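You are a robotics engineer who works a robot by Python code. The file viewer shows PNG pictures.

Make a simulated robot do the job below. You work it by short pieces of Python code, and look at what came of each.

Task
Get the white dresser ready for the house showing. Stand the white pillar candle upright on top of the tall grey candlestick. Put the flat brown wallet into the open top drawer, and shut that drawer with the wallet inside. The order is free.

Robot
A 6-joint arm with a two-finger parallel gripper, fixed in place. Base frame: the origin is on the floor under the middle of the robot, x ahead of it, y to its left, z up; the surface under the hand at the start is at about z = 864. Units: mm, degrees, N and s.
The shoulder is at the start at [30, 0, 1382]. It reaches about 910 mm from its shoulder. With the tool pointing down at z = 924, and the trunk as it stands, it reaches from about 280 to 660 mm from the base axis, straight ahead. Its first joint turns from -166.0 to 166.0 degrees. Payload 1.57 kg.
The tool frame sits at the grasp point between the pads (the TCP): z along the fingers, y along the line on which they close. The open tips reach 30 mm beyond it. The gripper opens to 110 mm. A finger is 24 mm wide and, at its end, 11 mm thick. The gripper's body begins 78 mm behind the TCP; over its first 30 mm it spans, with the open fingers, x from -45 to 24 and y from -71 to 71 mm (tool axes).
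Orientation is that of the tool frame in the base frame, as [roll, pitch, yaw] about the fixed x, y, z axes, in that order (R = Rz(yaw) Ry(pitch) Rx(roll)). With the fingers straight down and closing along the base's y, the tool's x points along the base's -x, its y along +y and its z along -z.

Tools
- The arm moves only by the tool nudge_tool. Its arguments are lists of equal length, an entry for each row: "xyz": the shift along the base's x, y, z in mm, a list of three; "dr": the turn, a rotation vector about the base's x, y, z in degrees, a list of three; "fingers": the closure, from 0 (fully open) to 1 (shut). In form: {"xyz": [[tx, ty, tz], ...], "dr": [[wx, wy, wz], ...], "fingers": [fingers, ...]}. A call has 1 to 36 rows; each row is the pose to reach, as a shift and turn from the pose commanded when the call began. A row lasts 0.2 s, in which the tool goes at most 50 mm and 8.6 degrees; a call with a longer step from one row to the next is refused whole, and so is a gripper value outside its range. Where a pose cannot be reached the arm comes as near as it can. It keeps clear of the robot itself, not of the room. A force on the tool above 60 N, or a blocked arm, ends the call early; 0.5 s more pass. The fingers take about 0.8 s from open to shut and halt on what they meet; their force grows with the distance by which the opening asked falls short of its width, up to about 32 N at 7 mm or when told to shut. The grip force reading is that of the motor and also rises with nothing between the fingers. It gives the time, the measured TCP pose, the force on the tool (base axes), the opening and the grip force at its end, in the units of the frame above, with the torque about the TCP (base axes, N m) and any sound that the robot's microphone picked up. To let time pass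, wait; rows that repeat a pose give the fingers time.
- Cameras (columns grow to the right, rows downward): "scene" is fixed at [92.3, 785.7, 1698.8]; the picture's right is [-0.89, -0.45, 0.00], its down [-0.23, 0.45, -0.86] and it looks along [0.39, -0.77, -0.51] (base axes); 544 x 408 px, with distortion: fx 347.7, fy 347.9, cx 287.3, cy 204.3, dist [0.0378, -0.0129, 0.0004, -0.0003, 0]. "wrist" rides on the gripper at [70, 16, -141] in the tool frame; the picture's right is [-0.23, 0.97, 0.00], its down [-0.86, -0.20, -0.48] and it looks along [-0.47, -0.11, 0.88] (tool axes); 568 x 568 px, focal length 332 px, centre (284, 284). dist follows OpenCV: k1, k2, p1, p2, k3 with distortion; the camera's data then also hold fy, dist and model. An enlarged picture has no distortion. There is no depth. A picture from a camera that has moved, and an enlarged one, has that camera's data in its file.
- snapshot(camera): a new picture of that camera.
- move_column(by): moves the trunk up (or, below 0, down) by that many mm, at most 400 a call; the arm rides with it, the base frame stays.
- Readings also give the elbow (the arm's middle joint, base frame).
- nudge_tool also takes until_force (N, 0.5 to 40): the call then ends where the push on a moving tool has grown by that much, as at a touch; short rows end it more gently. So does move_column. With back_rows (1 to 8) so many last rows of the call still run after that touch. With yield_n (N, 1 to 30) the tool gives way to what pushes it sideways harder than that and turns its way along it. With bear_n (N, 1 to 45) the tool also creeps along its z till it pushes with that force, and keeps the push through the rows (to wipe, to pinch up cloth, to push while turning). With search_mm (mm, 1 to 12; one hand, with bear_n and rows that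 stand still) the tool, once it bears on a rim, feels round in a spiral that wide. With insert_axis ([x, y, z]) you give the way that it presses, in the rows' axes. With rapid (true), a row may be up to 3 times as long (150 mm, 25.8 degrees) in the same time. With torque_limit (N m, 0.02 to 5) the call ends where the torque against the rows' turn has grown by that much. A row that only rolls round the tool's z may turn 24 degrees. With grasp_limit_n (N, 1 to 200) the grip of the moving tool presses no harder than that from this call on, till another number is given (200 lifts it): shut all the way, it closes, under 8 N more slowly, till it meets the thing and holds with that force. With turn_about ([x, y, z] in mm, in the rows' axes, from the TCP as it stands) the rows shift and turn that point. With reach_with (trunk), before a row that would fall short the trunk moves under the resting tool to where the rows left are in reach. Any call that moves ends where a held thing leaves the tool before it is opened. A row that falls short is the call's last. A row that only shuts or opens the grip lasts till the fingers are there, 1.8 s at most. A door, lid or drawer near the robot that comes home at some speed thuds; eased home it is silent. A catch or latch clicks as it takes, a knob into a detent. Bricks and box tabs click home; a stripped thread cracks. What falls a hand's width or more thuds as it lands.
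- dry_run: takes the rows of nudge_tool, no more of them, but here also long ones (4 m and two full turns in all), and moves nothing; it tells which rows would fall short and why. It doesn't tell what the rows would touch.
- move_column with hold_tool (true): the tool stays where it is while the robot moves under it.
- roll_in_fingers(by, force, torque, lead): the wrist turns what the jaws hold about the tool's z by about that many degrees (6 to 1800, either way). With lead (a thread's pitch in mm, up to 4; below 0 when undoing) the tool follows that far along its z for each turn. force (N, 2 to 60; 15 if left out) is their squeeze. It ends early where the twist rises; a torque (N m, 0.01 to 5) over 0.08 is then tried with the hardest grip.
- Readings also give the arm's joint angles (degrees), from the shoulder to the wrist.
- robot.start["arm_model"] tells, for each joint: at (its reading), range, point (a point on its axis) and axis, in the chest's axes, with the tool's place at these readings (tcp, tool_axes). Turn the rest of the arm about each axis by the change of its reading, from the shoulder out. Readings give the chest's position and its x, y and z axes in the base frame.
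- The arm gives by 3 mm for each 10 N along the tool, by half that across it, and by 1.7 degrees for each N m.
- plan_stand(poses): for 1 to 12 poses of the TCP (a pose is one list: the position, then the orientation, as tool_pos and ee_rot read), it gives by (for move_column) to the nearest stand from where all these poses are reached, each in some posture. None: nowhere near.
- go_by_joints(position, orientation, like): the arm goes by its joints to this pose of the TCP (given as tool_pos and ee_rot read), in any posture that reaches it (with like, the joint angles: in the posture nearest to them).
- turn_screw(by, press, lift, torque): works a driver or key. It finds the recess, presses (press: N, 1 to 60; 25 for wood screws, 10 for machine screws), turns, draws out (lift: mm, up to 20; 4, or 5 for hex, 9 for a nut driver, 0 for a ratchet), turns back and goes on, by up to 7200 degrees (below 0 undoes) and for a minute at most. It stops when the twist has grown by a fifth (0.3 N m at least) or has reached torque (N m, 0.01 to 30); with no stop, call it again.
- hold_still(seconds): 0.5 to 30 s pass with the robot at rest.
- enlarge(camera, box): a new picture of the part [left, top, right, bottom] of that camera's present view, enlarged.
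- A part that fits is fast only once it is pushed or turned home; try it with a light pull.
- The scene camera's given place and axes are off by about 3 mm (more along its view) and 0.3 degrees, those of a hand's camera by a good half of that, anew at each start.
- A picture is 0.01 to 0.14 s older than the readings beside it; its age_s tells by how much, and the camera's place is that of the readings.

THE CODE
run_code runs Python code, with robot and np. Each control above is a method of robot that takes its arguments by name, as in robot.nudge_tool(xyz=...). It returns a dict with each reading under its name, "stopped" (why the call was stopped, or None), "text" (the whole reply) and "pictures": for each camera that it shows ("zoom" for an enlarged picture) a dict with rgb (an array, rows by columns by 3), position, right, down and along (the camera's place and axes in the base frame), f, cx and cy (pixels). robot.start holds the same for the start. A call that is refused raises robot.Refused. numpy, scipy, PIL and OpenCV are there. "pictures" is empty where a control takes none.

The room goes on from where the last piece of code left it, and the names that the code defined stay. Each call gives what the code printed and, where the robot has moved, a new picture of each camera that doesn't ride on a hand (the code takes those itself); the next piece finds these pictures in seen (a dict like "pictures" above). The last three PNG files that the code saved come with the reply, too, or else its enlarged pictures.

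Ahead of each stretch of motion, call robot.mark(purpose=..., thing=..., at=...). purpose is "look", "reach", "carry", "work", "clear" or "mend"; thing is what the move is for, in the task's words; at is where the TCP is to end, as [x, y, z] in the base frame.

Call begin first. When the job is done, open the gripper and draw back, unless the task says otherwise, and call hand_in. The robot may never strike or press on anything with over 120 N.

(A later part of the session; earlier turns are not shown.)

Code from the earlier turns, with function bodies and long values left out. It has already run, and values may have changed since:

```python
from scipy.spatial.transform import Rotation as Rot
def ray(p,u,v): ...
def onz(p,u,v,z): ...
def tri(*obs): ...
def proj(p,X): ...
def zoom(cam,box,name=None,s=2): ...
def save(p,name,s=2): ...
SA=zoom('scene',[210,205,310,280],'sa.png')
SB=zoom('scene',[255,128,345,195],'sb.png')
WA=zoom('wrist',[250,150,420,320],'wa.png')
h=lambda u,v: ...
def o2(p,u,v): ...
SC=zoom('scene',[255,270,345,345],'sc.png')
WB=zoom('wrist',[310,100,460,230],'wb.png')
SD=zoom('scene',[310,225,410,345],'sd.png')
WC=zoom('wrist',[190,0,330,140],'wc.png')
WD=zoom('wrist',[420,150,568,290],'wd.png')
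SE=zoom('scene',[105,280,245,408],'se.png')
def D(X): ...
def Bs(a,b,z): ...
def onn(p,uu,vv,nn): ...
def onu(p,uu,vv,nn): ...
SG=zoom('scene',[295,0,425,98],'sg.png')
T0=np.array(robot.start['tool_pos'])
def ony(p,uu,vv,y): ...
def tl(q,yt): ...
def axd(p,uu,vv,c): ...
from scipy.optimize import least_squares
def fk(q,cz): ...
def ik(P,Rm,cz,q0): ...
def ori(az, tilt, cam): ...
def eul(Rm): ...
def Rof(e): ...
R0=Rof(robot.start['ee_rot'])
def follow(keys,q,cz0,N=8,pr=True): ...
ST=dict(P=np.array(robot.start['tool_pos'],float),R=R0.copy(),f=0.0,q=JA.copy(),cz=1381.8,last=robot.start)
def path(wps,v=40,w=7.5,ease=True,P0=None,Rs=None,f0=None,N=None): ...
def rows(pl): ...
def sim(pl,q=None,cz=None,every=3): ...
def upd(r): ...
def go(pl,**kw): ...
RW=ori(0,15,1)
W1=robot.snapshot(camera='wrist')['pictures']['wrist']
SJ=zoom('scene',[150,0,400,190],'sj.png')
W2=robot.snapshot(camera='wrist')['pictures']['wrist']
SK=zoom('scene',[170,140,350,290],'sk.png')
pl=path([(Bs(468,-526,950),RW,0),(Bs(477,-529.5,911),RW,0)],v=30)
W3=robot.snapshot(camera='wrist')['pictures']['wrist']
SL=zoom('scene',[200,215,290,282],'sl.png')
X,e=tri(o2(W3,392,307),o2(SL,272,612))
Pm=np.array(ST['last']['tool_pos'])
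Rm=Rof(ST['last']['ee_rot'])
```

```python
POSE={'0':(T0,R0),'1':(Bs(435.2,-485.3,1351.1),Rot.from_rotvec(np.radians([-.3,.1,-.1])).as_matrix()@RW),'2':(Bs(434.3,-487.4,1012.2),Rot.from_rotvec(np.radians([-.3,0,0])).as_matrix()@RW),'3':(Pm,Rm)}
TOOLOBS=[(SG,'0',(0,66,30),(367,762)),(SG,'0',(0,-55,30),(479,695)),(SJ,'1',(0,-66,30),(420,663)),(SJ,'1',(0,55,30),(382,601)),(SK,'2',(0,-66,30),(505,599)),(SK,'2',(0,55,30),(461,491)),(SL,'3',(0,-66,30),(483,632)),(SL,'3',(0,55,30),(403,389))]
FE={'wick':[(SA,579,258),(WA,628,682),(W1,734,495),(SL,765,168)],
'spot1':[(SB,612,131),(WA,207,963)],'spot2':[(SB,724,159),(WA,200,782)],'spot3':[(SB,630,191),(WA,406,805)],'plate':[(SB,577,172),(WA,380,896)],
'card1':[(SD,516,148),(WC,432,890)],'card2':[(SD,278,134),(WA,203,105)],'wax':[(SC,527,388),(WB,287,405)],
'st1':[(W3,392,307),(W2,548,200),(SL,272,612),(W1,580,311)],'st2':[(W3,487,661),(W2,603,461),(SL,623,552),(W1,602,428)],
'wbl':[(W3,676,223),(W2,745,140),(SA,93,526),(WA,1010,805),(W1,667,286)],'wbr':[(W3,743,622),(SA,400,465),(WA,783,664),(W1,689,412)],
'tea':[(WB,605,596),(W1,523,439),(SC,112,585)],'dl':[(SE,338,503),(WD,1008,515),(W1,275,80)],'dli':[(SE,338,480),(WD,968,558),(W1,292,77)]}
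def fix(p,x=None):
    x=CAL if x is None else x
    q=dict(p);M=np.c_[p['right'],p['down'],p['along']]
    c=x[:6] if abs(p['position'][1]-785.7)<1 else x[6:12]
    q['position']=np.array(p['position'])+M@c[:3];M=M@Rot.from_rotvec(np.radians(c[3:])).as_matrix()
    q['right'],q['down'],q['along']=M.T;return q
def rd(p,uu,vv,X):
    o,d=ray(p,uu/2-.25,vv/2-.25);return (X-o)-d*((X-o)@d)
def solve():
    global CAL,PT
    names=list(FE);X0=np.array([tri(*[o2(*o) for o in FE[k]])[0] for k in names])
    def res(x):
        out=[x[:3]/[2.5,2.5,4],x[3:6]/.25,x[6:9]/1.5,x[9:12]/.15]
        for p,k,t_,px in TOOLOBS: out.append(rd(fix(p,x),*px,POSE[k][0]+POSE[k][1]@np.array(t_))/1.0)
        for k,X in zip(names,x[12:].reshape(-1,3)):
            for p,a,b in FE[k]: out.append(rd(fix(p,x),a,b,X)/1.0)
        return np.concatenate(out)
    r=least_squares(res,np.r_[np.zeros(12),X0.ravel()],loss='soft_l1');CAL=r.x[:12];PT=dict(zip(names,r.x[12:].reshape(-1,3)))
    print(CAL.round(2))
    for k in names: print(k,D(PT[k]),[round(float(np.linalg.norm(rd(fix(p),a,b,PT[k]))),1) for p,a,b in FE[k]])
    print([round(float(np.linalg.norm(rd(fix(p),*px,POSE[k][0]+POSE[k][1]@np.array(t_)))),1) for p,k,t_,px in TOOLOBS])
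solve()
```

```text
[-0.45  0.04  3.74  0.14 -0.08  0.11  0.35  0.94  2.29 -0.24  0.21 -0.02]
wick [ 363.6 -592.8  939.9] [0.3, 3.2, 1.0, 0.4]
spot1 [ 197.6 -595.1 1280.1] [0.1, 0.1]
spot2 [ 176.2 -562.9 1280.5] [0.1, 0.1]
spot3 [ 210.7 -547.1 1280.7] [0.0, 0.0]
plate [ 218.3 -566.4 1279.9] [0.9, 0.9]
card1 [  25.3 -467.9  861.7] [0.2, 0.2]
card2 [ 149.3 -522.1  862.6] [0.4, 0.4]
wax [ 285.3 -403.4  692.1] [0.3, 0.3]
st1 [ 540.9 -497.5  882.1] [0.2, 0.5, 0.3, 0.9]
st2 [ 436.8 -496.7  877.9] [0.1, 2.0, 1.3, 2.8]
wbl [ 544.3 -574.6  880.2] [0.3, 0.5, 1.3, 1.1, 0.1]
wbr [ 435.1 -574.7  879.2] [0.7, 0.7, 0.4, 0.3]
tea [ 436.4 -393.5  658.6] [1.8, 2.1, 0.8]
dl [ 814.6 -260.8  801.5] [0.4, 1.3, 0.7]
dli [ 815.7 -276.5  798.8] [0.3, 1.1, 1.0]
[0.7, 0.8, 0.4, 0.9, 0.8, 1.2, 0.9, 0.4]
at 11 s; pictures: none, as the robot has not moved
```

```python
ST['P']=np.array(ST['last']['tool_pos'],float)
print([D(onz(*o2(fix(W3),*q),873)) for q in [(353,303),(677,220),(745,624),(458,676),(402,505),(727,460)]])
pl=path([(Bs(482,-530.3,897.5),RW,0)],v=6,ease=False)
r=go(pl,until_force=4)
if not r['stopped']:
    r=go([(ST['P'],ST['R'],1.0)],grasp_limit_n=15)
W4=robot.snapshot(camera='wrist')['pictures']['wrist'];save(W4,'w4.png')
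SM=zoom('scene',[200,215,290,282],'sm.png')
```

```text
[array([ 545.8, -484.9,  873. ]), array([ 546., -576.,  873.]), array([ 431.1, -576.1,  873. ]), array([ 431.8, -485.2,  873. ]), array([ 488.3, -482.7,  873. ]), array([ 481.1, -578.7,  873. ])]
t 12.7 stopped stopped in row 4: the force on the tool changed by as much as was asked; the commanded pose now lies on the row's line, as far along as the tool got tcp [ 480.4 -529.2  895.7] cmd [ 480.4 -529.2  895.7] rot err [0. 0. 0.] F [ 0.2 -0.1  0.9] w 109.6 0.1 q [6.9, 64.9, 0.0, 35.8, -11.5, 83.4, 100.6] cz 1041.7
["joints allow a turn about the tool's z of: [70.0, -270.0]", "stopped in row 4: the force on the tool changed by as much as was asked; the commanded pose now lies on the row's line, as far along as the tool got"]
at 13 s; pictures: scene, w4.png, sm.png
```

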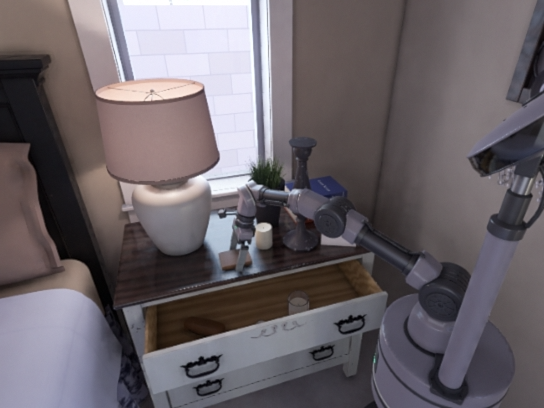

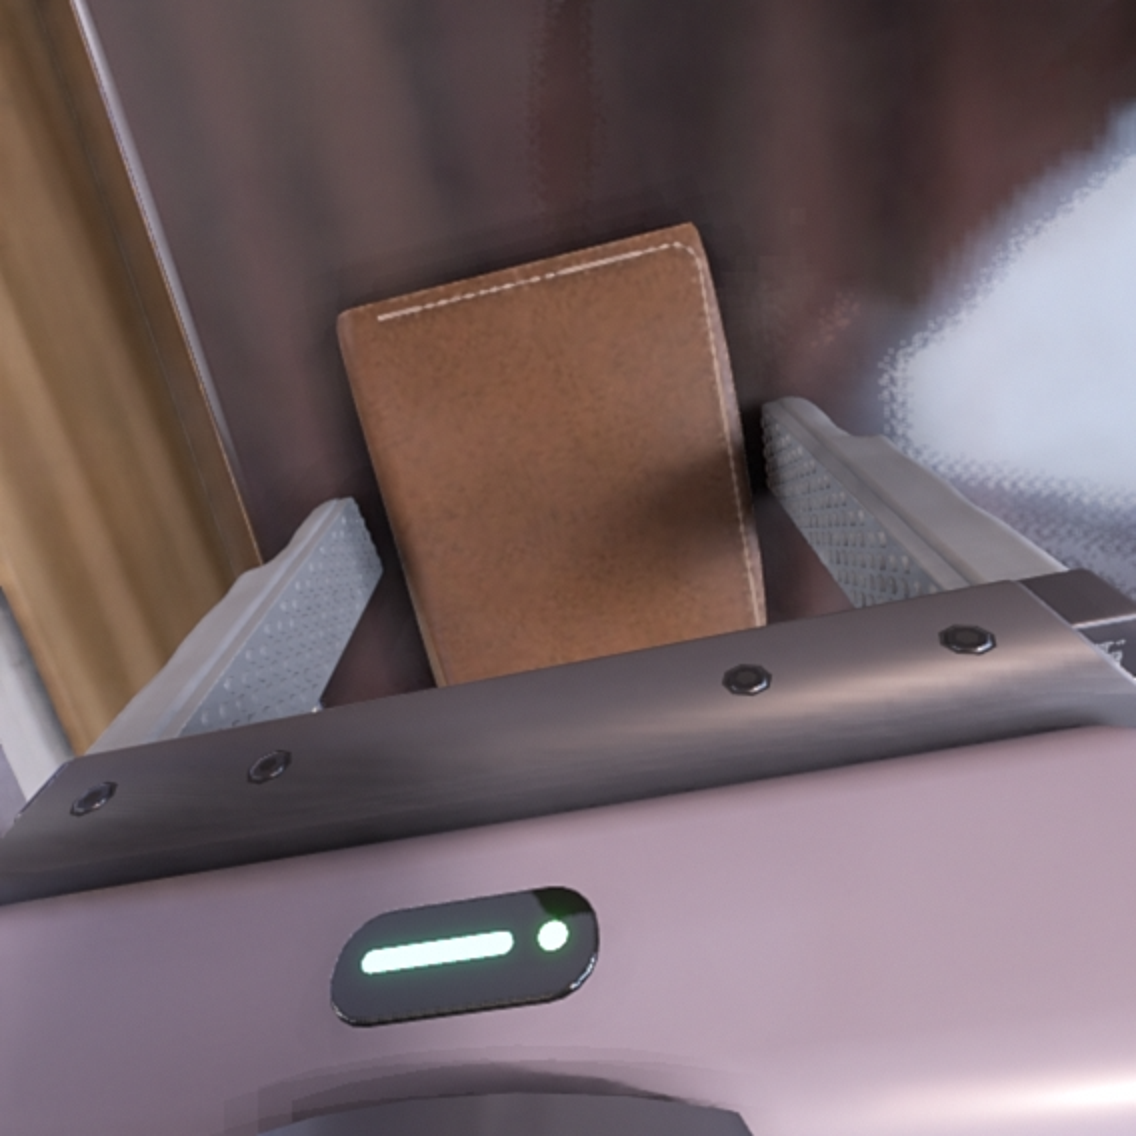

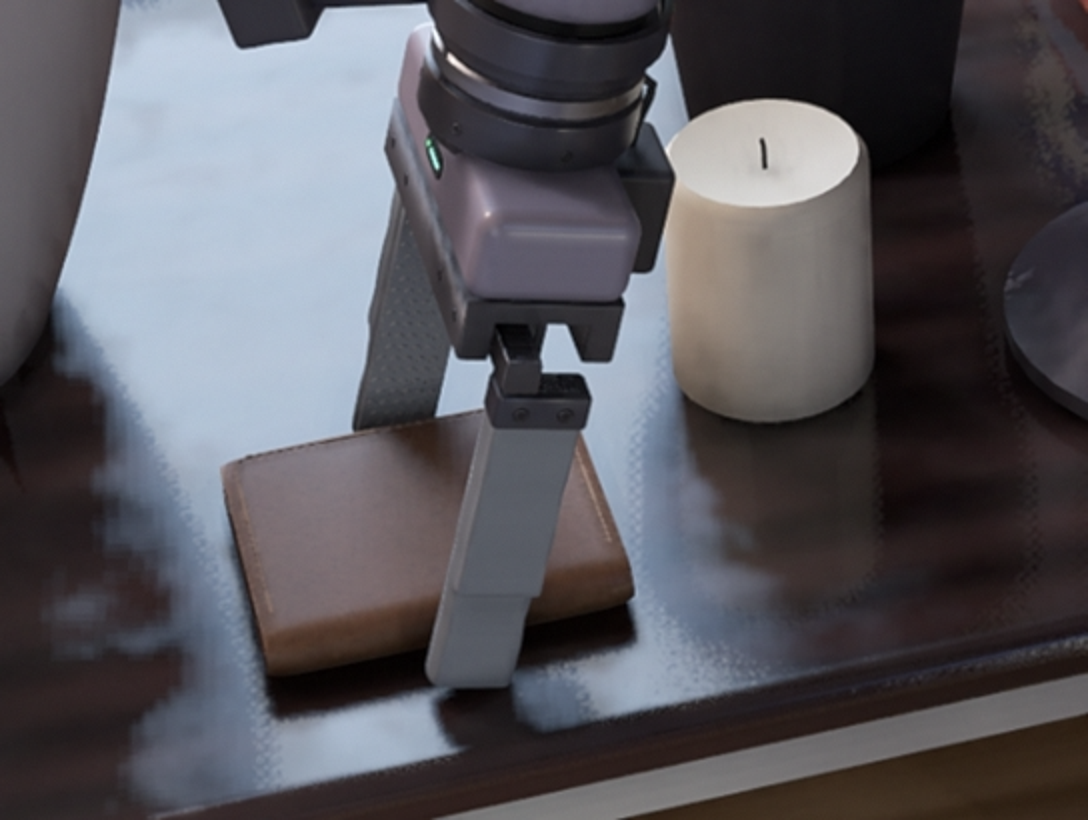

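```python
p=ST['P']+Bs(0.5,-1.0,1.5)
r=go([(p,ST['R'],0.0),(p,ST['R'],1.0)],grasp_limit_n=15)
W4=robot.snapshot(camera='wrist')['pictures']['wrist'];save(W4,'w4.png')
SM=zoom('scene',[200,215,290,282],'sm.png')
```

```text
t 14.6 stopped None tcp [ 479.9 -531.7  897.5] cmd [ 480.9 -530.2  897.2] rot err [-0.1  0.   0.1] F [-0.5 -0.2 -0.3] w 89.4 13.7 q [7.0, 65.7, 0.0, 34.1, -12.0, 84.6, 100.2] cz 1041.7
["joints allow a turn about the tool's z of: [70.0, -270.0]"]
at 15 s; pictures: scene, w4.png, sm.png
```

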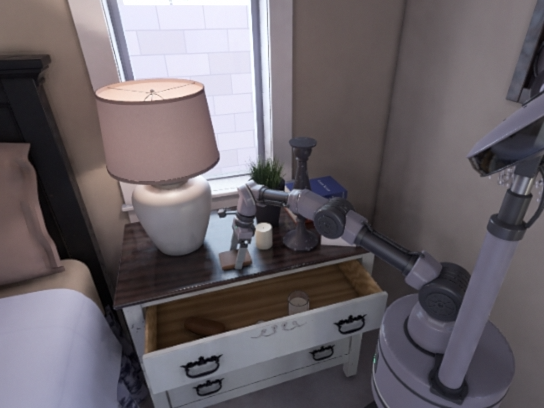

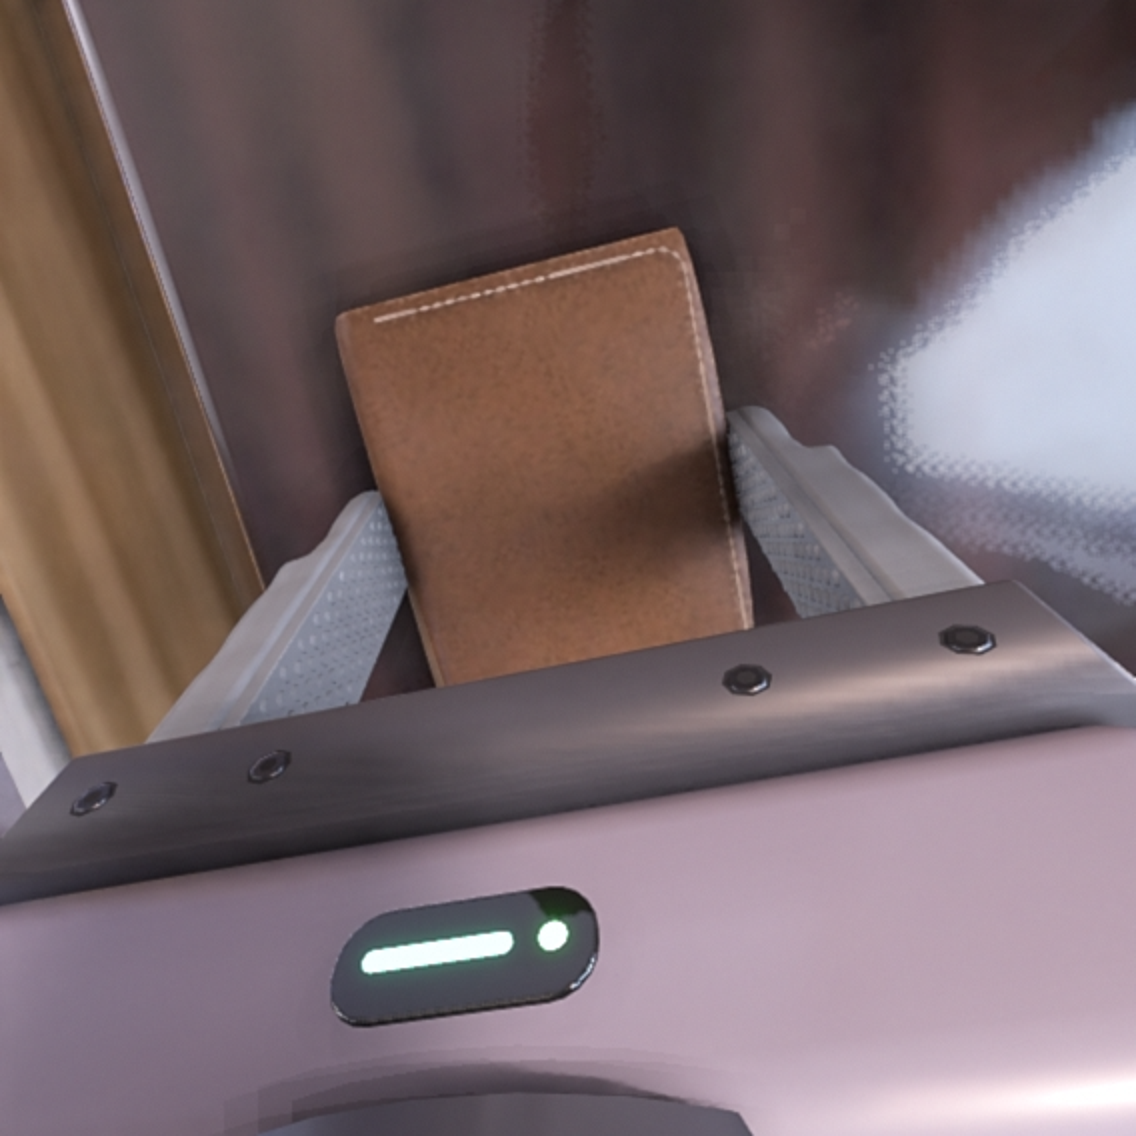

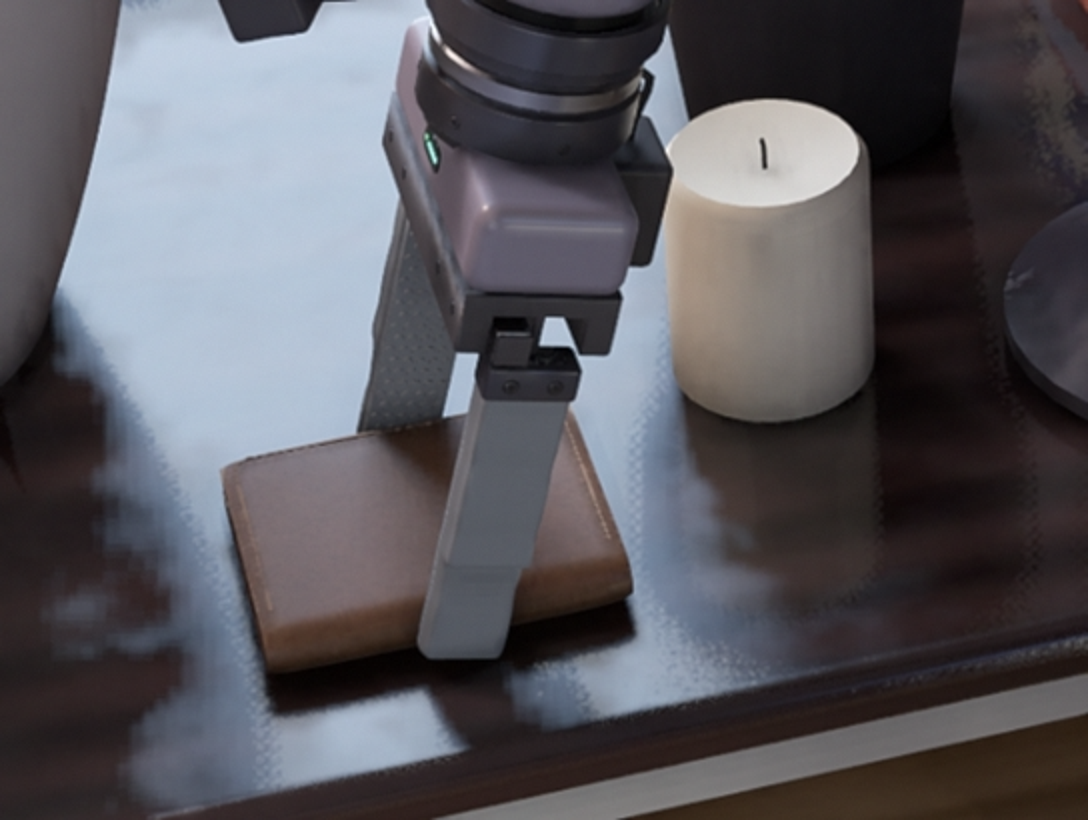

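```python
pl=path([(Bs(476,-522,925),RW,1),(Bs(440,-440,945),RW,1),(Bs(330,-372,945),RW,1),(Bs(180,-361,925),RW,1),(Bs(138,-361,880),RW,1)],v=35)
sim(pl,every=2);print(robot.dry_run(**rows(pl))['text'])
robot.mark(purpose='carry',thing='flat brown wallet',at=Bs(138,-361,677).tolist())
r=go(pl)
W5=robot.snapshot(camera='wrist')['pictures']['wrist'];save(W5,'w5.png')
SN=zoom('scene',[270,200,410,340],'sn.png')
```

```text
0 [ 480. -528.  908.] [  7.  64.   0.  35. -12.  85. 100.] e 0.0 elb [ 221. -277. 1159.] wr [ 416. -528. 1143.]
2 [ 464. -490.  938.] [  6.  51.   0.  56.  -8.  76. 103.] e 0.0 elb [ 203. -246. 1230.] wr [ 401. -490. 1173.]
4 [ 433. -431.  945.] [  5.  38.   0.  79.  -3.  63. 106.] e 0.0 elb [ 176. -204. 1290.] wr [ 370. -431. 1180.]
6 [ 380. -390.  945.] [  6.  28.   0.  97.   1.  55. 104.] e 0.0 elb [ 141. -170. 1329.] wr [ 317. -390. 1180.]
8 [ 316. -370.  945.] [ 11.  20.   0. 109.   5.  51.  98.] e 0.0 elb [ 105. -147. 1352.] wr [ 254. -370. 1180.]
10 [ 250. -364.  939.] [ 19.  15.   0. 118.   7.  49.  88.] e 0.0 elb [  75. -133. 1364.] wr [ 187. -364. 1174.]
12 [ 184. -361.  926.] [ 28.  13.   0. 124.  10.  47.  77.] e 0.0 elb [  53. -128. 1368.] wr [ 121. -361. 1161.]
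14 [ 144. -361.  889.] [ 35.  16.   0. 128.  15.  41.  68.] e 0.0 elb [  44. -151. 1361.] wr [  81. -361. 1124.]
15 [ 138. -361.  880.] [ 36.  17.   0. 129.  17.  40.  66.] e 0.0 elb [  43. -157. 1358.] wr [  75. -361. 1115.]
rows 16 max joint step 15.3
every row is in reach
t 18.3 stopped None tcp [ 140.2 -360.2  882.3] cmd [ 138. -361.  880.] rot err [-0.1 -0.1  0.1] F [ 0.4 -0.3 -0.3] w 89.1 12.7 q [35.6, 17.5, 0.0, 128.8, 16.7, 39.8, 66.5] cz 1041.7
["joints allow a turn about the tool's z of: [100.0, -240.0]"]
at 18 s; pictures: scene, w5.png, sn.png
```

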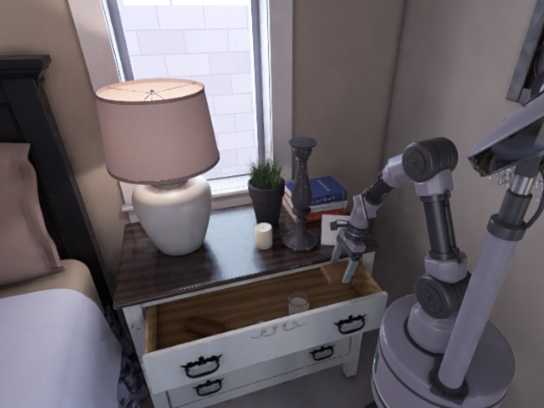

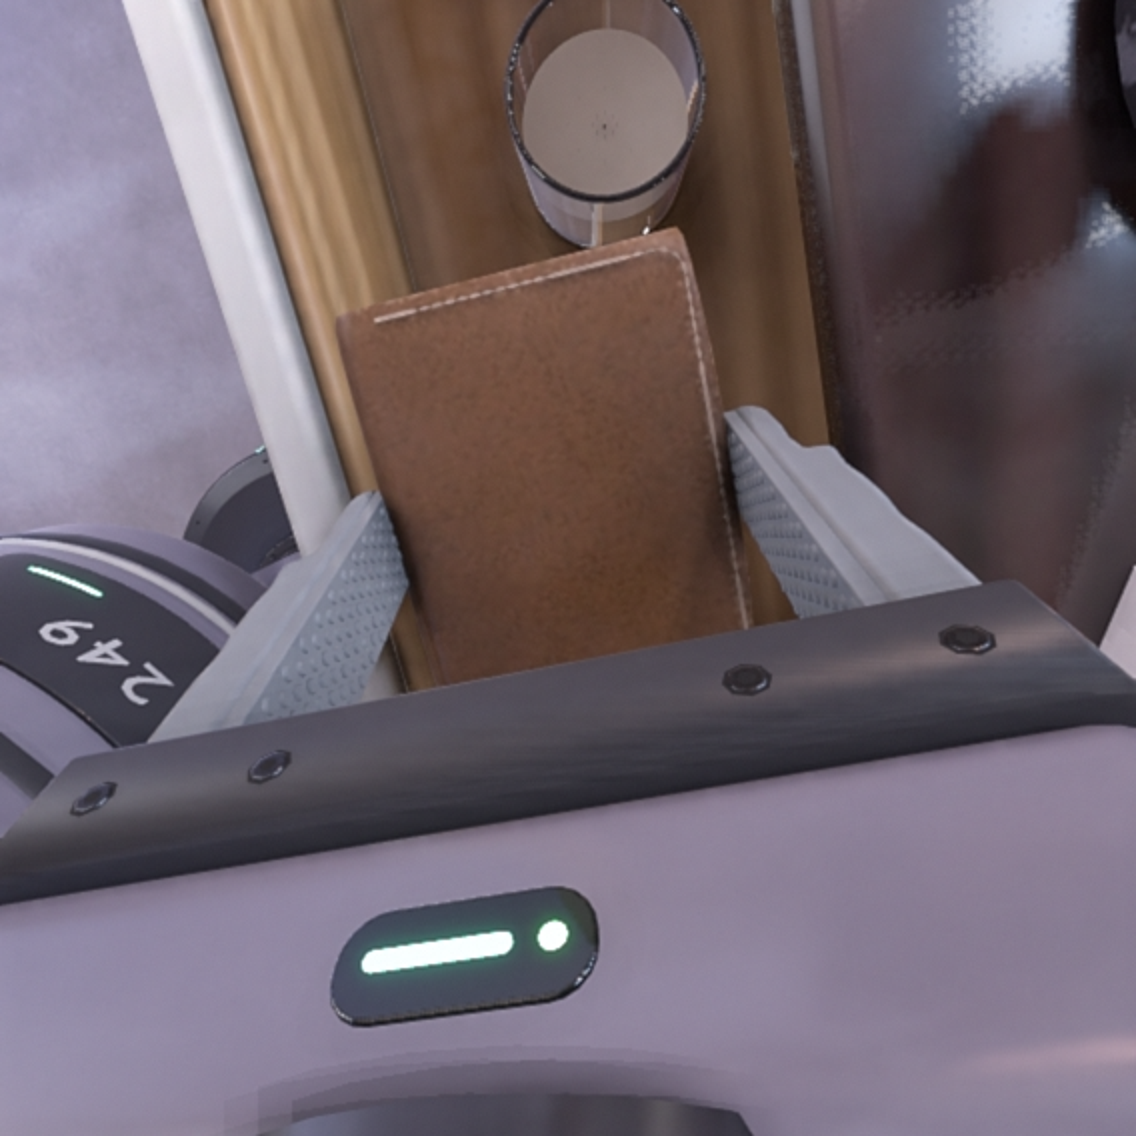

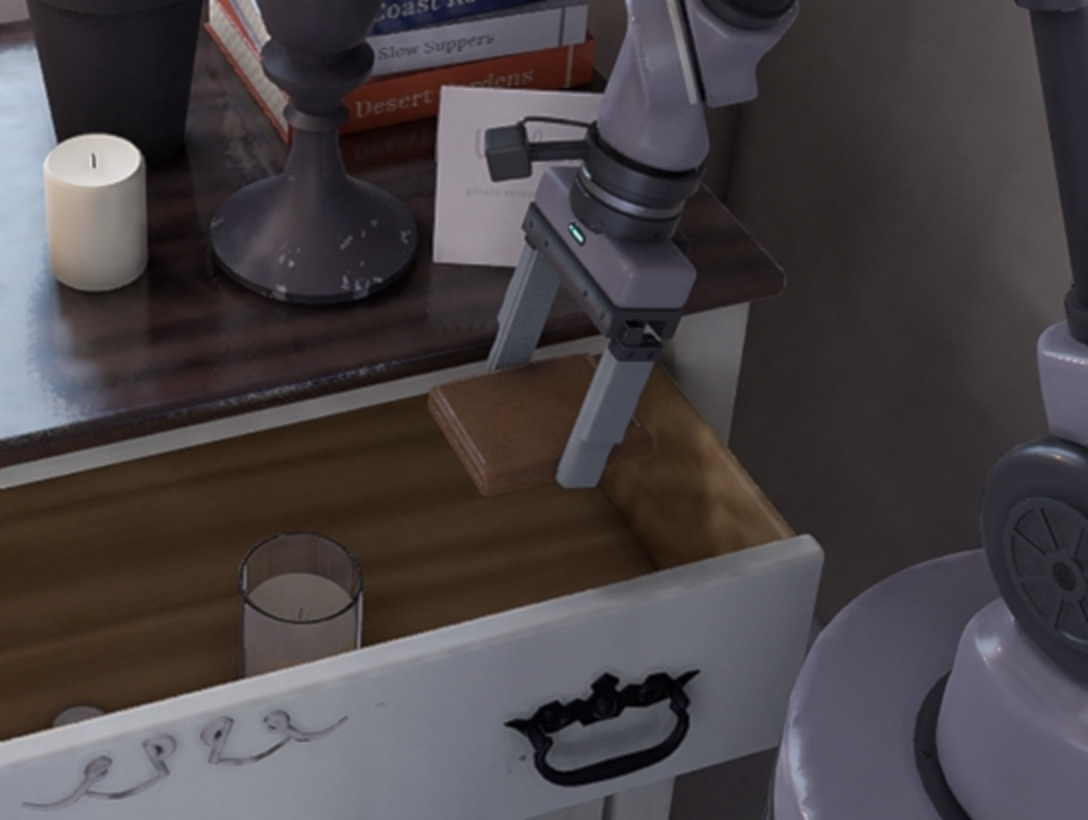

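```python
F5=fix(W5)
print('edge',[D(onz(*o2(F5,*q),z)) for z in (850,858) for q in [(773,0),(830,440)]])
print('panel outer',[D(onz(*o2(F5,*q),800)) for q in [(123,0),(299,545)]],'panel inner',[D(onz(*o2(F5,*q),790)) for q in [(204,0),(350,495)]])
print('inner wall top',[D(onz(*o2(F5,*q),790)) for q in [(232,0),(340,395)]])
print('floor edge',[D(onz(*o2(F5,*q),z)) for z in (635,645) for q in [(343,0),(412,285)]])
print('wax',D(tri(o2(F5,604,128),o2(fix(SC),527,388),o2(fix(WB),287,405))[0]),'glass near rim',D(onz(*o2(F5,605,202),728)))
print('floor at side wall',[D(onu(*o2(fix(SD),*q),10)) for q in [(385,268),(540,492)]])
pl=path([(Bs(138,-361,700),RW,1)],v=25)
sim(pl,every=1);print(robot.dry_run(**rows(path([(Bs(138,-361,670),RW,1)],v=25)))['text'])
```

```text
edge [array([ 248.6, -432.7,  850. ]), array([ 146.3, -433. ,  850. ]), array([ 245.1, -430.3,  858. ]), array([ 147.4, -430.5,  858. ])]
panel outer [array([ 318. , -256.6,  800. ]), array([ 143.1, -256.6,  800. ])] panel inner [array([ 317.9, -277.3,  790. ]), array([ 156.2, -276.7,  790. ])]
inner wall top [array([ 315.7, -286.2,  790. ]), array([ 191.7, -283.9,  790. ])]
floor edge [array([ 394.7, -285.5,  635. ]), array([ 254.6, -283.2,  635. ]), array([ 389.1, -287.8,  645. ]), array([ 252.4, -285.5,  645. ])]
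wax [ 285.6 -402.   693.2] glass near rim [ 247.3 -392.9  728. ]
floor at side wall [array([  10. , -637.1,  633.4]), array([  10. , -419.3,  633.2])]
0 [ 138. -361.  873.] [ 36.  19.   0. 129.  18.  38.  66.] e 0.0 elb [  44. -163. 1356.] wr [  75. -361. 1107.]
1 [ 138. -361.  858.] [ 36.  21.   0. 130.  21.  36.  64.] e 0.0 elb [  46. -175. 1350.] wr [  75. -361. 1092.]
2 [ 138. -361.  835.] [ 36.  24.   0. 130.  26.  32.  60.] e 0.0 elb [  48. -193. 1340.] wr [  75. -361. 1070.]
3 [ 138. -361.  812.] [ 36.  28.   0. 130.  32.  28.  56.] e 0.0 elb [  51. -212. 1328.] wr [  75. -361. 1047.]
4 [ 138. -361.  790.] [ 36.  32.   0. 130.  38.  25.  51.] e 0.0 elb [  54. -230. 1315.] wr [  75. -361. 1025.]
5 [ 138. -361.  768.] [ 36.  36.   0. 130.  46.  22.  44.] e 0.0 elb [  57. -248. 1300.] wr [  75. -361. 1002.]
6 [ 138. -361.  745.] [ 36.  39.   0. 129.  55.  20.  36.] e 0.0 elb [  60. -265. 1283.] wr [  75. -361.  980.]
7 [ 138. -361.  722.] [ 36.  43.   0. 128.  64.  18.  26.] e 0.0 elb [  62. -281. 1266.] wr [  75. -361.  957.]
8 [ 138. -361.  707.] [ 36.  46.   0. 128.  71.  18.  20.] e 0.0 elb [  64. -291. 1253.] wr [  75. -361.  942.]
9 [ 138. -361.  700.] [ 36.  47.   0. 127.  74.  17.  17.] e 0.0 elb [  65. -296. 1247.] wr [  75. -361.  935.]
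rows 10 max joint step 9.6
every row is in reach
at 18 s; pictures: scene
```

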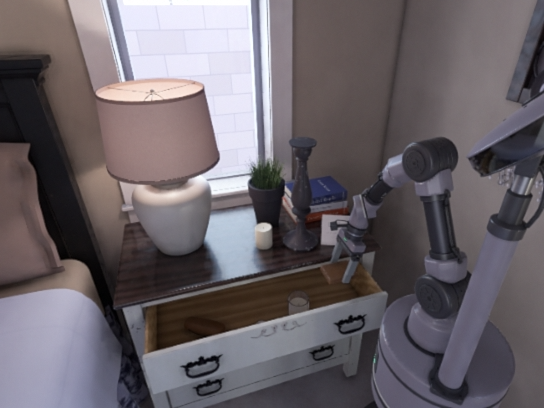

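```python
pl=path([(Bs(138,-360,693),RW,1)],v=24)
r=go(pl)
if not r['stopped']:
    pl=path([(Bs(138,-360,662),RW,1)],v=3,ease=False)
    r=go(pl,until_force=2.5)
W6=robot.snapshot(camera='wrist')['pictures']['wrist'];save(W6,'w6.png')
SO=zoom('scene',[270,200,410,340],'so.png')
```

```text
t 20.7 stopped None tcp [ 137.7 -361.2  692.8] cmd [ 138. -360.  693.] rot err [-0.1 -0.1  0.1] F [-0.  -0.4 -0.6] w 89.1 13.0 q [35.8, 48.9, 0.0, 126.6, 77.9, 17.2, 13.0] cz 1041.7
["joints allow a turn about the tool's z of: [160.0, -190.0]"]
t 22.9 stopped stopped in row 8: the force on the tool changed by as much as was asked; the commanded pose now lies on the row's line, as far along as the tool got tcp [ 139.4 -360.9  673. ] cmd [ 139.4 -360.9  673. ] rot err [0. 0. 0.] F [-0.4  0.2  0.1] w 89.1 13.0 q [35.6, 52.1, 0.0, 125.5, 86.1, 17.1, 4.7] cz 1041.6
["joints allow a turn about the tool's z of: [170.0, -180.0]", "stopped in row 8: the force on the tool changed by as much as was asked; the commanded pose now lies on the row's line, as far along as the tool got"]
at 23 s; pictures: scene, w6.png, so.png
```

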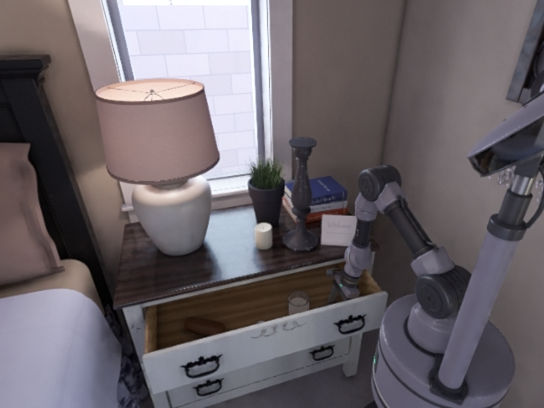

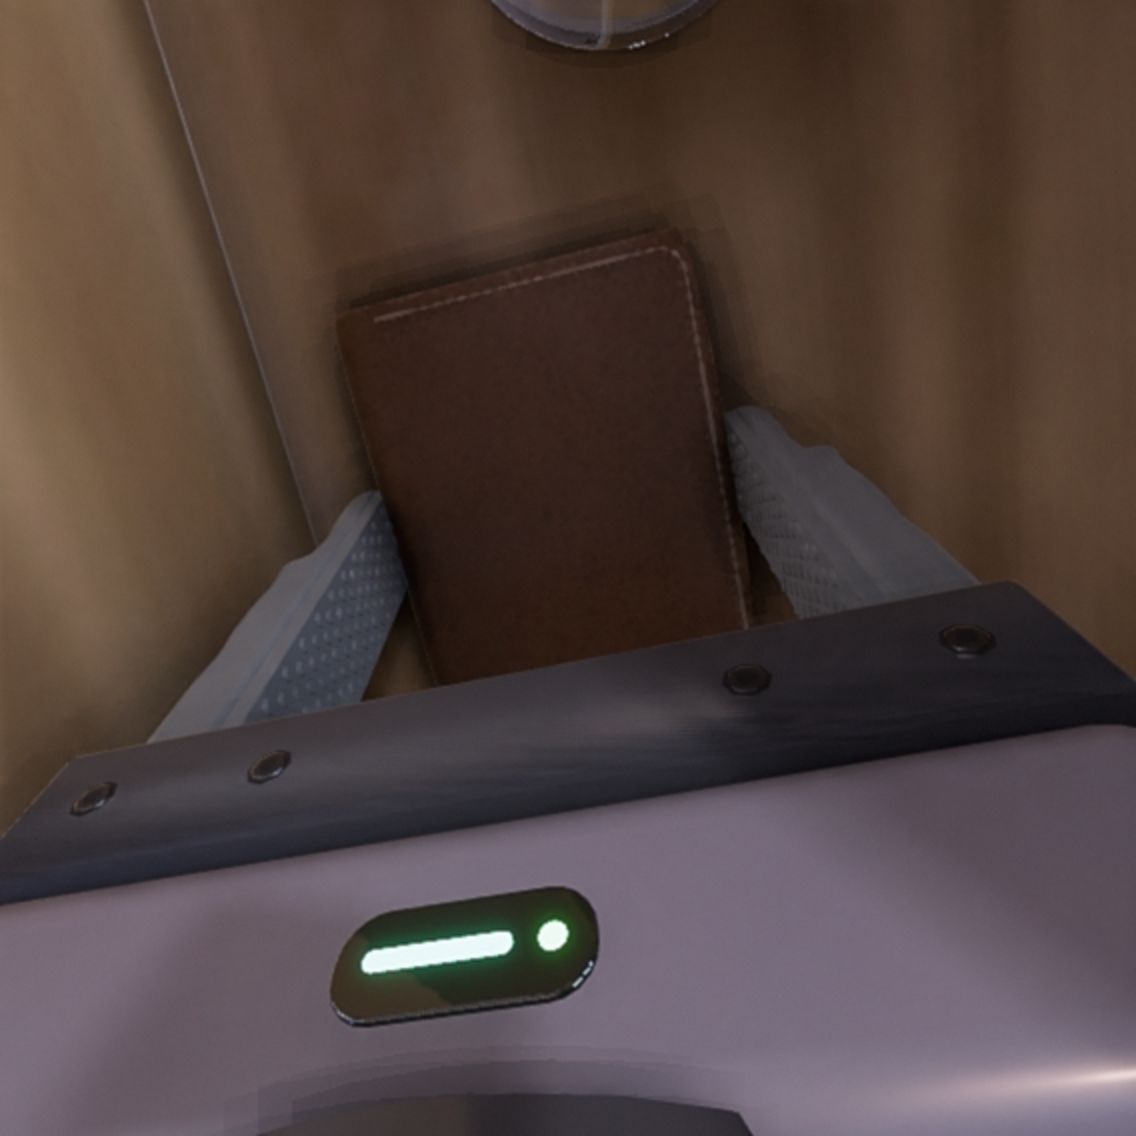

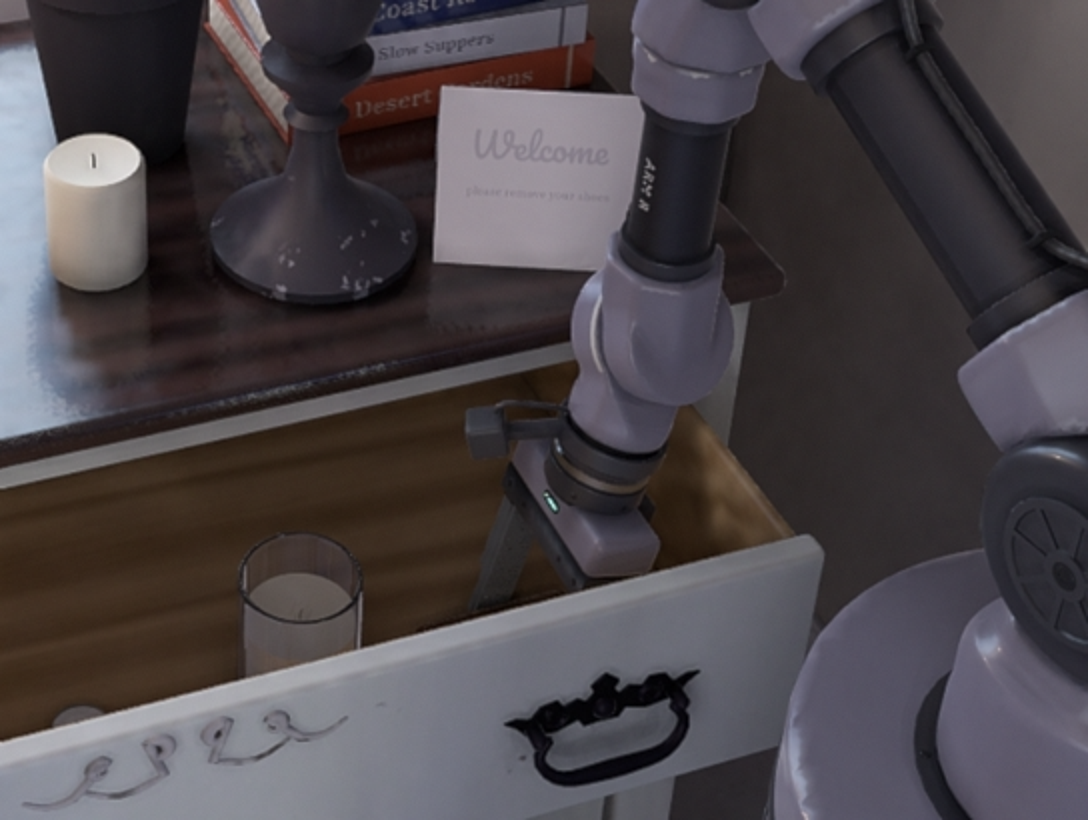

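```python
P_=ST['P'].copy()
for az,tilt,uu in ((-90,45,400),(-75,42,380),(-90,40,330)):
    RP=ori(az,tilt,-1)
    Rmid=Rot.from_rotvec(np.radians([0,0,40])).as_matrix()@ori(0,3,1)
    pl=path([(Bs(235,-300,885),Rmid,1),(Bs(uu-30,-212,845),ori(az-10,tilt-17,-1),1),(Bs(uu,-210,742),RP,1)],P0=Bs(139,-360,850),Rs=RW,f0=1,v=38)
    q=sim(path([(Bs(139,-360,850),RW,1)]),every=100)
    q=sim(pl,q=q,every=2)
    q=sim(path([(Bs(uu,-430,742),RP,1)],P0=pl[-1][0],Rs=RP),q=q,every=3)
    print()
```

```text
0 [ 139. -361.  685.] [ 36.  50.   0. 126.  82.  17.   9.] e 0.0 elb [  67. -304. 1233.] wr [  76. -360.  919.]
6 [ 139. -360.  850.] [ 36.  22.   0. 130.  23.  34.  63.] e 0.0 elb [  47. -180. 1347.] wr [  76. -360. 1085.]
rows 7 max joint step 15.6
0 [ 144. -357.  854.] [ 34.  21.   0. 130.  20.  35.  64.] e 0.0 elb [  50. -176. 1349.] wr [  84. -358. 1089.]
2 [ 171. -340.  870.] [ 27.  18.   0. 129.  11.  38.  66.] e 0.0 elb [  64. -158. 1356.] wr [ 125. -350. 1108.]
4 [ 204. -319.  882.] [ 18.  17.   0. 128.   2.  42.  68.] e 0.0 elb [  81. -142. 1359.] wr [ 177. -333. 1123.]
6 [ 239. -297.  885.] [  8.  17.   0. 127.  -7.  43.  71.] e 0.0 elb [ 101. -128. 1360.] wr [ 232. -304. 1128.]
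8 [ 278. -268.  881.] [ -4.  18.   0. 126. -18.  42.  80.] e 0.0 elb [ 126. -112. 1358.] wr [ 289. -253. 1123.]
10 [ 320. -238.  871.] [-18.  21.   0. 126. -33.  41.  95.] e 0.0 elb [ 158.  -92. 1350.] wr [ 342. -188. 1107.]
12 [ 358. -215.  854.] [-29.  26.   0. 124. -53.  42. 112.] e 0.0 elb [ 198.  -71. 1334.] wr [ 380. -122. 1077.]
14 [ 385. -211.  814.] [-38.  36.   0. 123. -77.  46. 135.] e 0.0 elb [ 252.  -52. 1296.] wr [ 398.  -71. 1012.]
16 [ 398. -210.  754.] [-42.  50.   0. 120. -95.  51. 151.] e 0.0 elb [ 306.  -38. 1235.] wr [400. -43. 930.]
17 [ 400. -210.  742.] [-43.  53.   0. 119. -98.  53. 154.] e 0.0 elb [ 316.  -34. 1221.] wr [400. -38. 914.]
rows 18 max joint step 13.4
0 [ 400. -222.  742.] [-41.  53.   0. 119. -99.  52. 154.] e 0.0 elb [ 315.  -44. 1221.] wr [400. -50. 914.]
3 [ 400. -320.  742.] [ -27.   54.    0.  114. -109.   49.  150.] e 0.0 elb [ 304. -116. 1216.] wr [ 400. -148.  914.]
6 [ 400. -418.  742.] [ -14.   56.    0.  105. -113.   44.  142.] e 0.0 elb [ 284. -177. 1203.] wr [ 400. -246.  914.]
7 [ 400. -430.  742.] [ -13.   57.    0.  104. -112.   44.  141.] e 0.0 elb [ 281. -184. 1200.] wr [ 400. -258.  914.]
rows 8 max joint step 5.3

0 [ 139. -361.  685.] [ 36.  50.   0. 126.  82.  17.   9.] e 0.0 elb [  67. -304. 1233.] wr [  76. -360.  919.]
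6 [ 139. -360.  850.] [ 36.  22.   0. 130.  23.  34.  63.] e 0.0 elb [  47. -180. 1347.] wr [  76. -360. 1085.]
rows 7 max joint step 15.6
0 [ 145. -357.  853.] [ 34.  21.   0. 130.  21.  35.  64.] e 0.0 elb [  50. -176. 1348.] wr [  85. -358. 1089.]
2 [ 174. -339.  868.] [ 27.  18.   0. 129.  11.  38.  67.] e 0.0 elb [  66. -158. 1356.] wr [ 128. -347. 1107.]
4 [ 207. -319.  881.] [ 18.  17.   0. 128.   1.  41.  70.] e 0.0 elb [  83. -141. 1359.] wr [ 180. -330. 1122.]
6 [ 237. -299.  885.] [  9.  17.   0. 127.  -7.  43.  70.] e 0.0 elb [ 100. -130. 1360.] wr [ 228. -307. 1128.]
8 [ 264. -277.  883.] [  0.  17.   0. 127. -13.  42.  71.] e 0.0 elb [ 116. -118. 1359.] wr [ 268. -273. 1126.]
10 [ 290. -252.  877.] [ -9.  17.   0. 128. -21.  39.  75.] e 0.0 elb [ 132. -103. 1358.] wr [ 301. -229. 1119.]
12 [ 315. -230.  867.] [-18.  19.   0. 130. -33.  35.  84.] e 0.0 elb [ 150.  -88. 1355.] wr [ 325. -178. 1104.]
14 [ 341. -214.  852.] [-27.  22.   0. 132. -56.  31. 105.] e 0.0 elb [ 174.  -72. 1347.] wr [ 339. -127. 1079.]
16 [ 364. -211.  812.] [-34.  32.   0. 134. -96.  35. 143.] e 0.0 elb [ 228.  -61. 1315.] wr [ 341.  -83. 1017.]
18 [ 378. -210.  754.] [ -39.   46.    0.  132. -121.   46.  165.] e 0.0 elb [ 292.  -52. 1254.] wr [339. -57. 938.]
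19 [ 380. -210.  742.] [ -39.   49.    0.  131. -124.   49.  167.] e 0.0 elb [ 302.  -50. 1240.] wr [338. -53. 923.]
rows 20 max joint step 22.7
0 [ 380. -222.  742.] [ -37.   49.    0.  131. -126.   49.  167.] e 0.0 elb [ 301.  -60. 1239.] wr [338. -65. 923.]
3 [ 380. -320.  742.] [ -21.   50.    0.  126. -137.   46.  163.] e 0.0 elb [ 282. -138. 1236.] wr [ 338. -163.  923.]
6 [ 380. -418.  742.] [  -8.   52.    0.  115. -141.   38.  156.] e 0.0 elb [ 255. -198. 1224.] wr [ 338. -261.  923.]
7 [ 380. -430.  742.] [  -7.   52.    0.  114. -141.   37.  155.] e 0.0 elb [ 252. -204. 1222.] wr [ 338. -273.  923.]
rows 8 max joint step 6.2

0 [ 139. -361.  685.] [ 36.  50.   0. 126.  82.  17.   9.] e 0.0 elb [  67. -304. 1233.] wr [  76. -360.  919.]
6 [ 139. -360.  850.] [ 36.  22.   0. 130.  23.  34.  63.] e 0.0 elb [  47. -180. 1347.] wr [  76. -360. 1085.]
rows 7 max joint step 15.6
0 [ 145. -357.  854.] [ 34.  21.   0. 130.  21.  35.  64.] e 0.0 elb [  50. -176. 1348.] wr [  85. -359. 1089.]
2 [ 176. -341.  870.] [ 27.  19.   0. 129.  11.  38.  67.] e 0.0 elb [  67. -158. 1355.] wr [ 130. -350. 1108.]
4 [ 209. -321.  881.] [ 18.  17.   0. 127.   2.  42.  69.] e 0.0 elb [  84. -143. 1358.] wr [ 182. -334. 1122.]
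6 [ 236. -299.  885.] [  9.  17.   0. 127.  -7.  43.  70.] e 0.0 elb [  99. -129. 1360.] wr [ 227. -306. 1128.]
8 [ 257. -270.  881.] [ -0.  16.   0. 129. -15.  41.  75.] e 0.0 elb [ 113. -112. 1362.] wr [ 264. -261. 1124.]
10 [ 274. -238.  871.] [-12.  16.   0. 133. -28.  36.  88.] e 0.0 elb [ 128.  -92. 1362.] wr [ 292. -200. 1110.]
12 [ 292. -215.  853.] [-23.  19.   0. 136. -51.  33. 111.] e 0.0 elb [ 156.  -76. 1355.] wr [ 311. -138. 1083.]
14 [ 313. -211.  812.] [-33.  30.   0. 137. -85.  36. 145.] e 0.0 elb [ 218.  -65. 1321.] wr [ 324.  -88. 1021.]
16 [ 327. -210.  754.] [ -38.   45.    0.  134. -106.   45.  167.] e 0.0 elb [ 287.  -54. 1260.] wr [329. -59. 944.]
17 [ 330. -210.  742.] [ -39.   48.    0.  133. -109.   47.  169.] e 0.0 elb [ 298.  -50. 1245.] wr [330. -54. 928.]
rows 18 max joint step 19.7
0 [ 330. -222.  742.] [ -37.   48.    0.  133. -111.   47.  169.] e 0.0 elb [ 297.  -61. 1245.] wr [330. -66. 928.]
3 [ 330. -320.  742.] [ -20.   49.    0.  127. -122.   45.  162.] e 0.0 elb [ 276. -139. 1242.] wr [ 330. -164.  928.]
6 [ 330. -418.  742.] [  -7.   51.    0.  117. -124.   39.  153.] e 0.0 elb [ 249. -199. 1230.] wr [ 330. -262.  928.]
7 [ 330. -430.  742.] [  -6.   51.    0.  115. -124.   38.  151.] e 0.0 elb [ 246. -205. 1228.] wr [ 330. -274.  928.]
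rows 8 max joint step 6.3
at 23 s; pictures: none, as the robot has not moved
```

```python
robot.mark(purpose='clear',thing='flat brown wallet',at=Bs(139,-360,850).tolist())
pl=[(ST['P'].copy(),ST['R'].copy(),0.09)]+path([(Bs(139,-360,715),RW,0.09),(Bs(139,-360,850),RW,0.5)],f0=0.09,v=28)
r=go(pl)
W7=robot.snapshot(camera='wrist')['pictures']['wrist'];save(W7,'w7.png')
```

```text
t 25.6 stopped None tcp [ 136.7 -359.7  851.9] cmd [ 139. -360.  850.] rot err [-0.   0.1 -0.1] F [ 0.4  0.4 -0.3] w 66.8 0.1 q [36.0, 21.8, 0.0, 129.9, 21.9, 34.5, 63.1] cz 1041.6
["joints allow a turn about the tool's z of: [110.0, -230.0]"]
at 26 s; pictures: scene, w7.png
```

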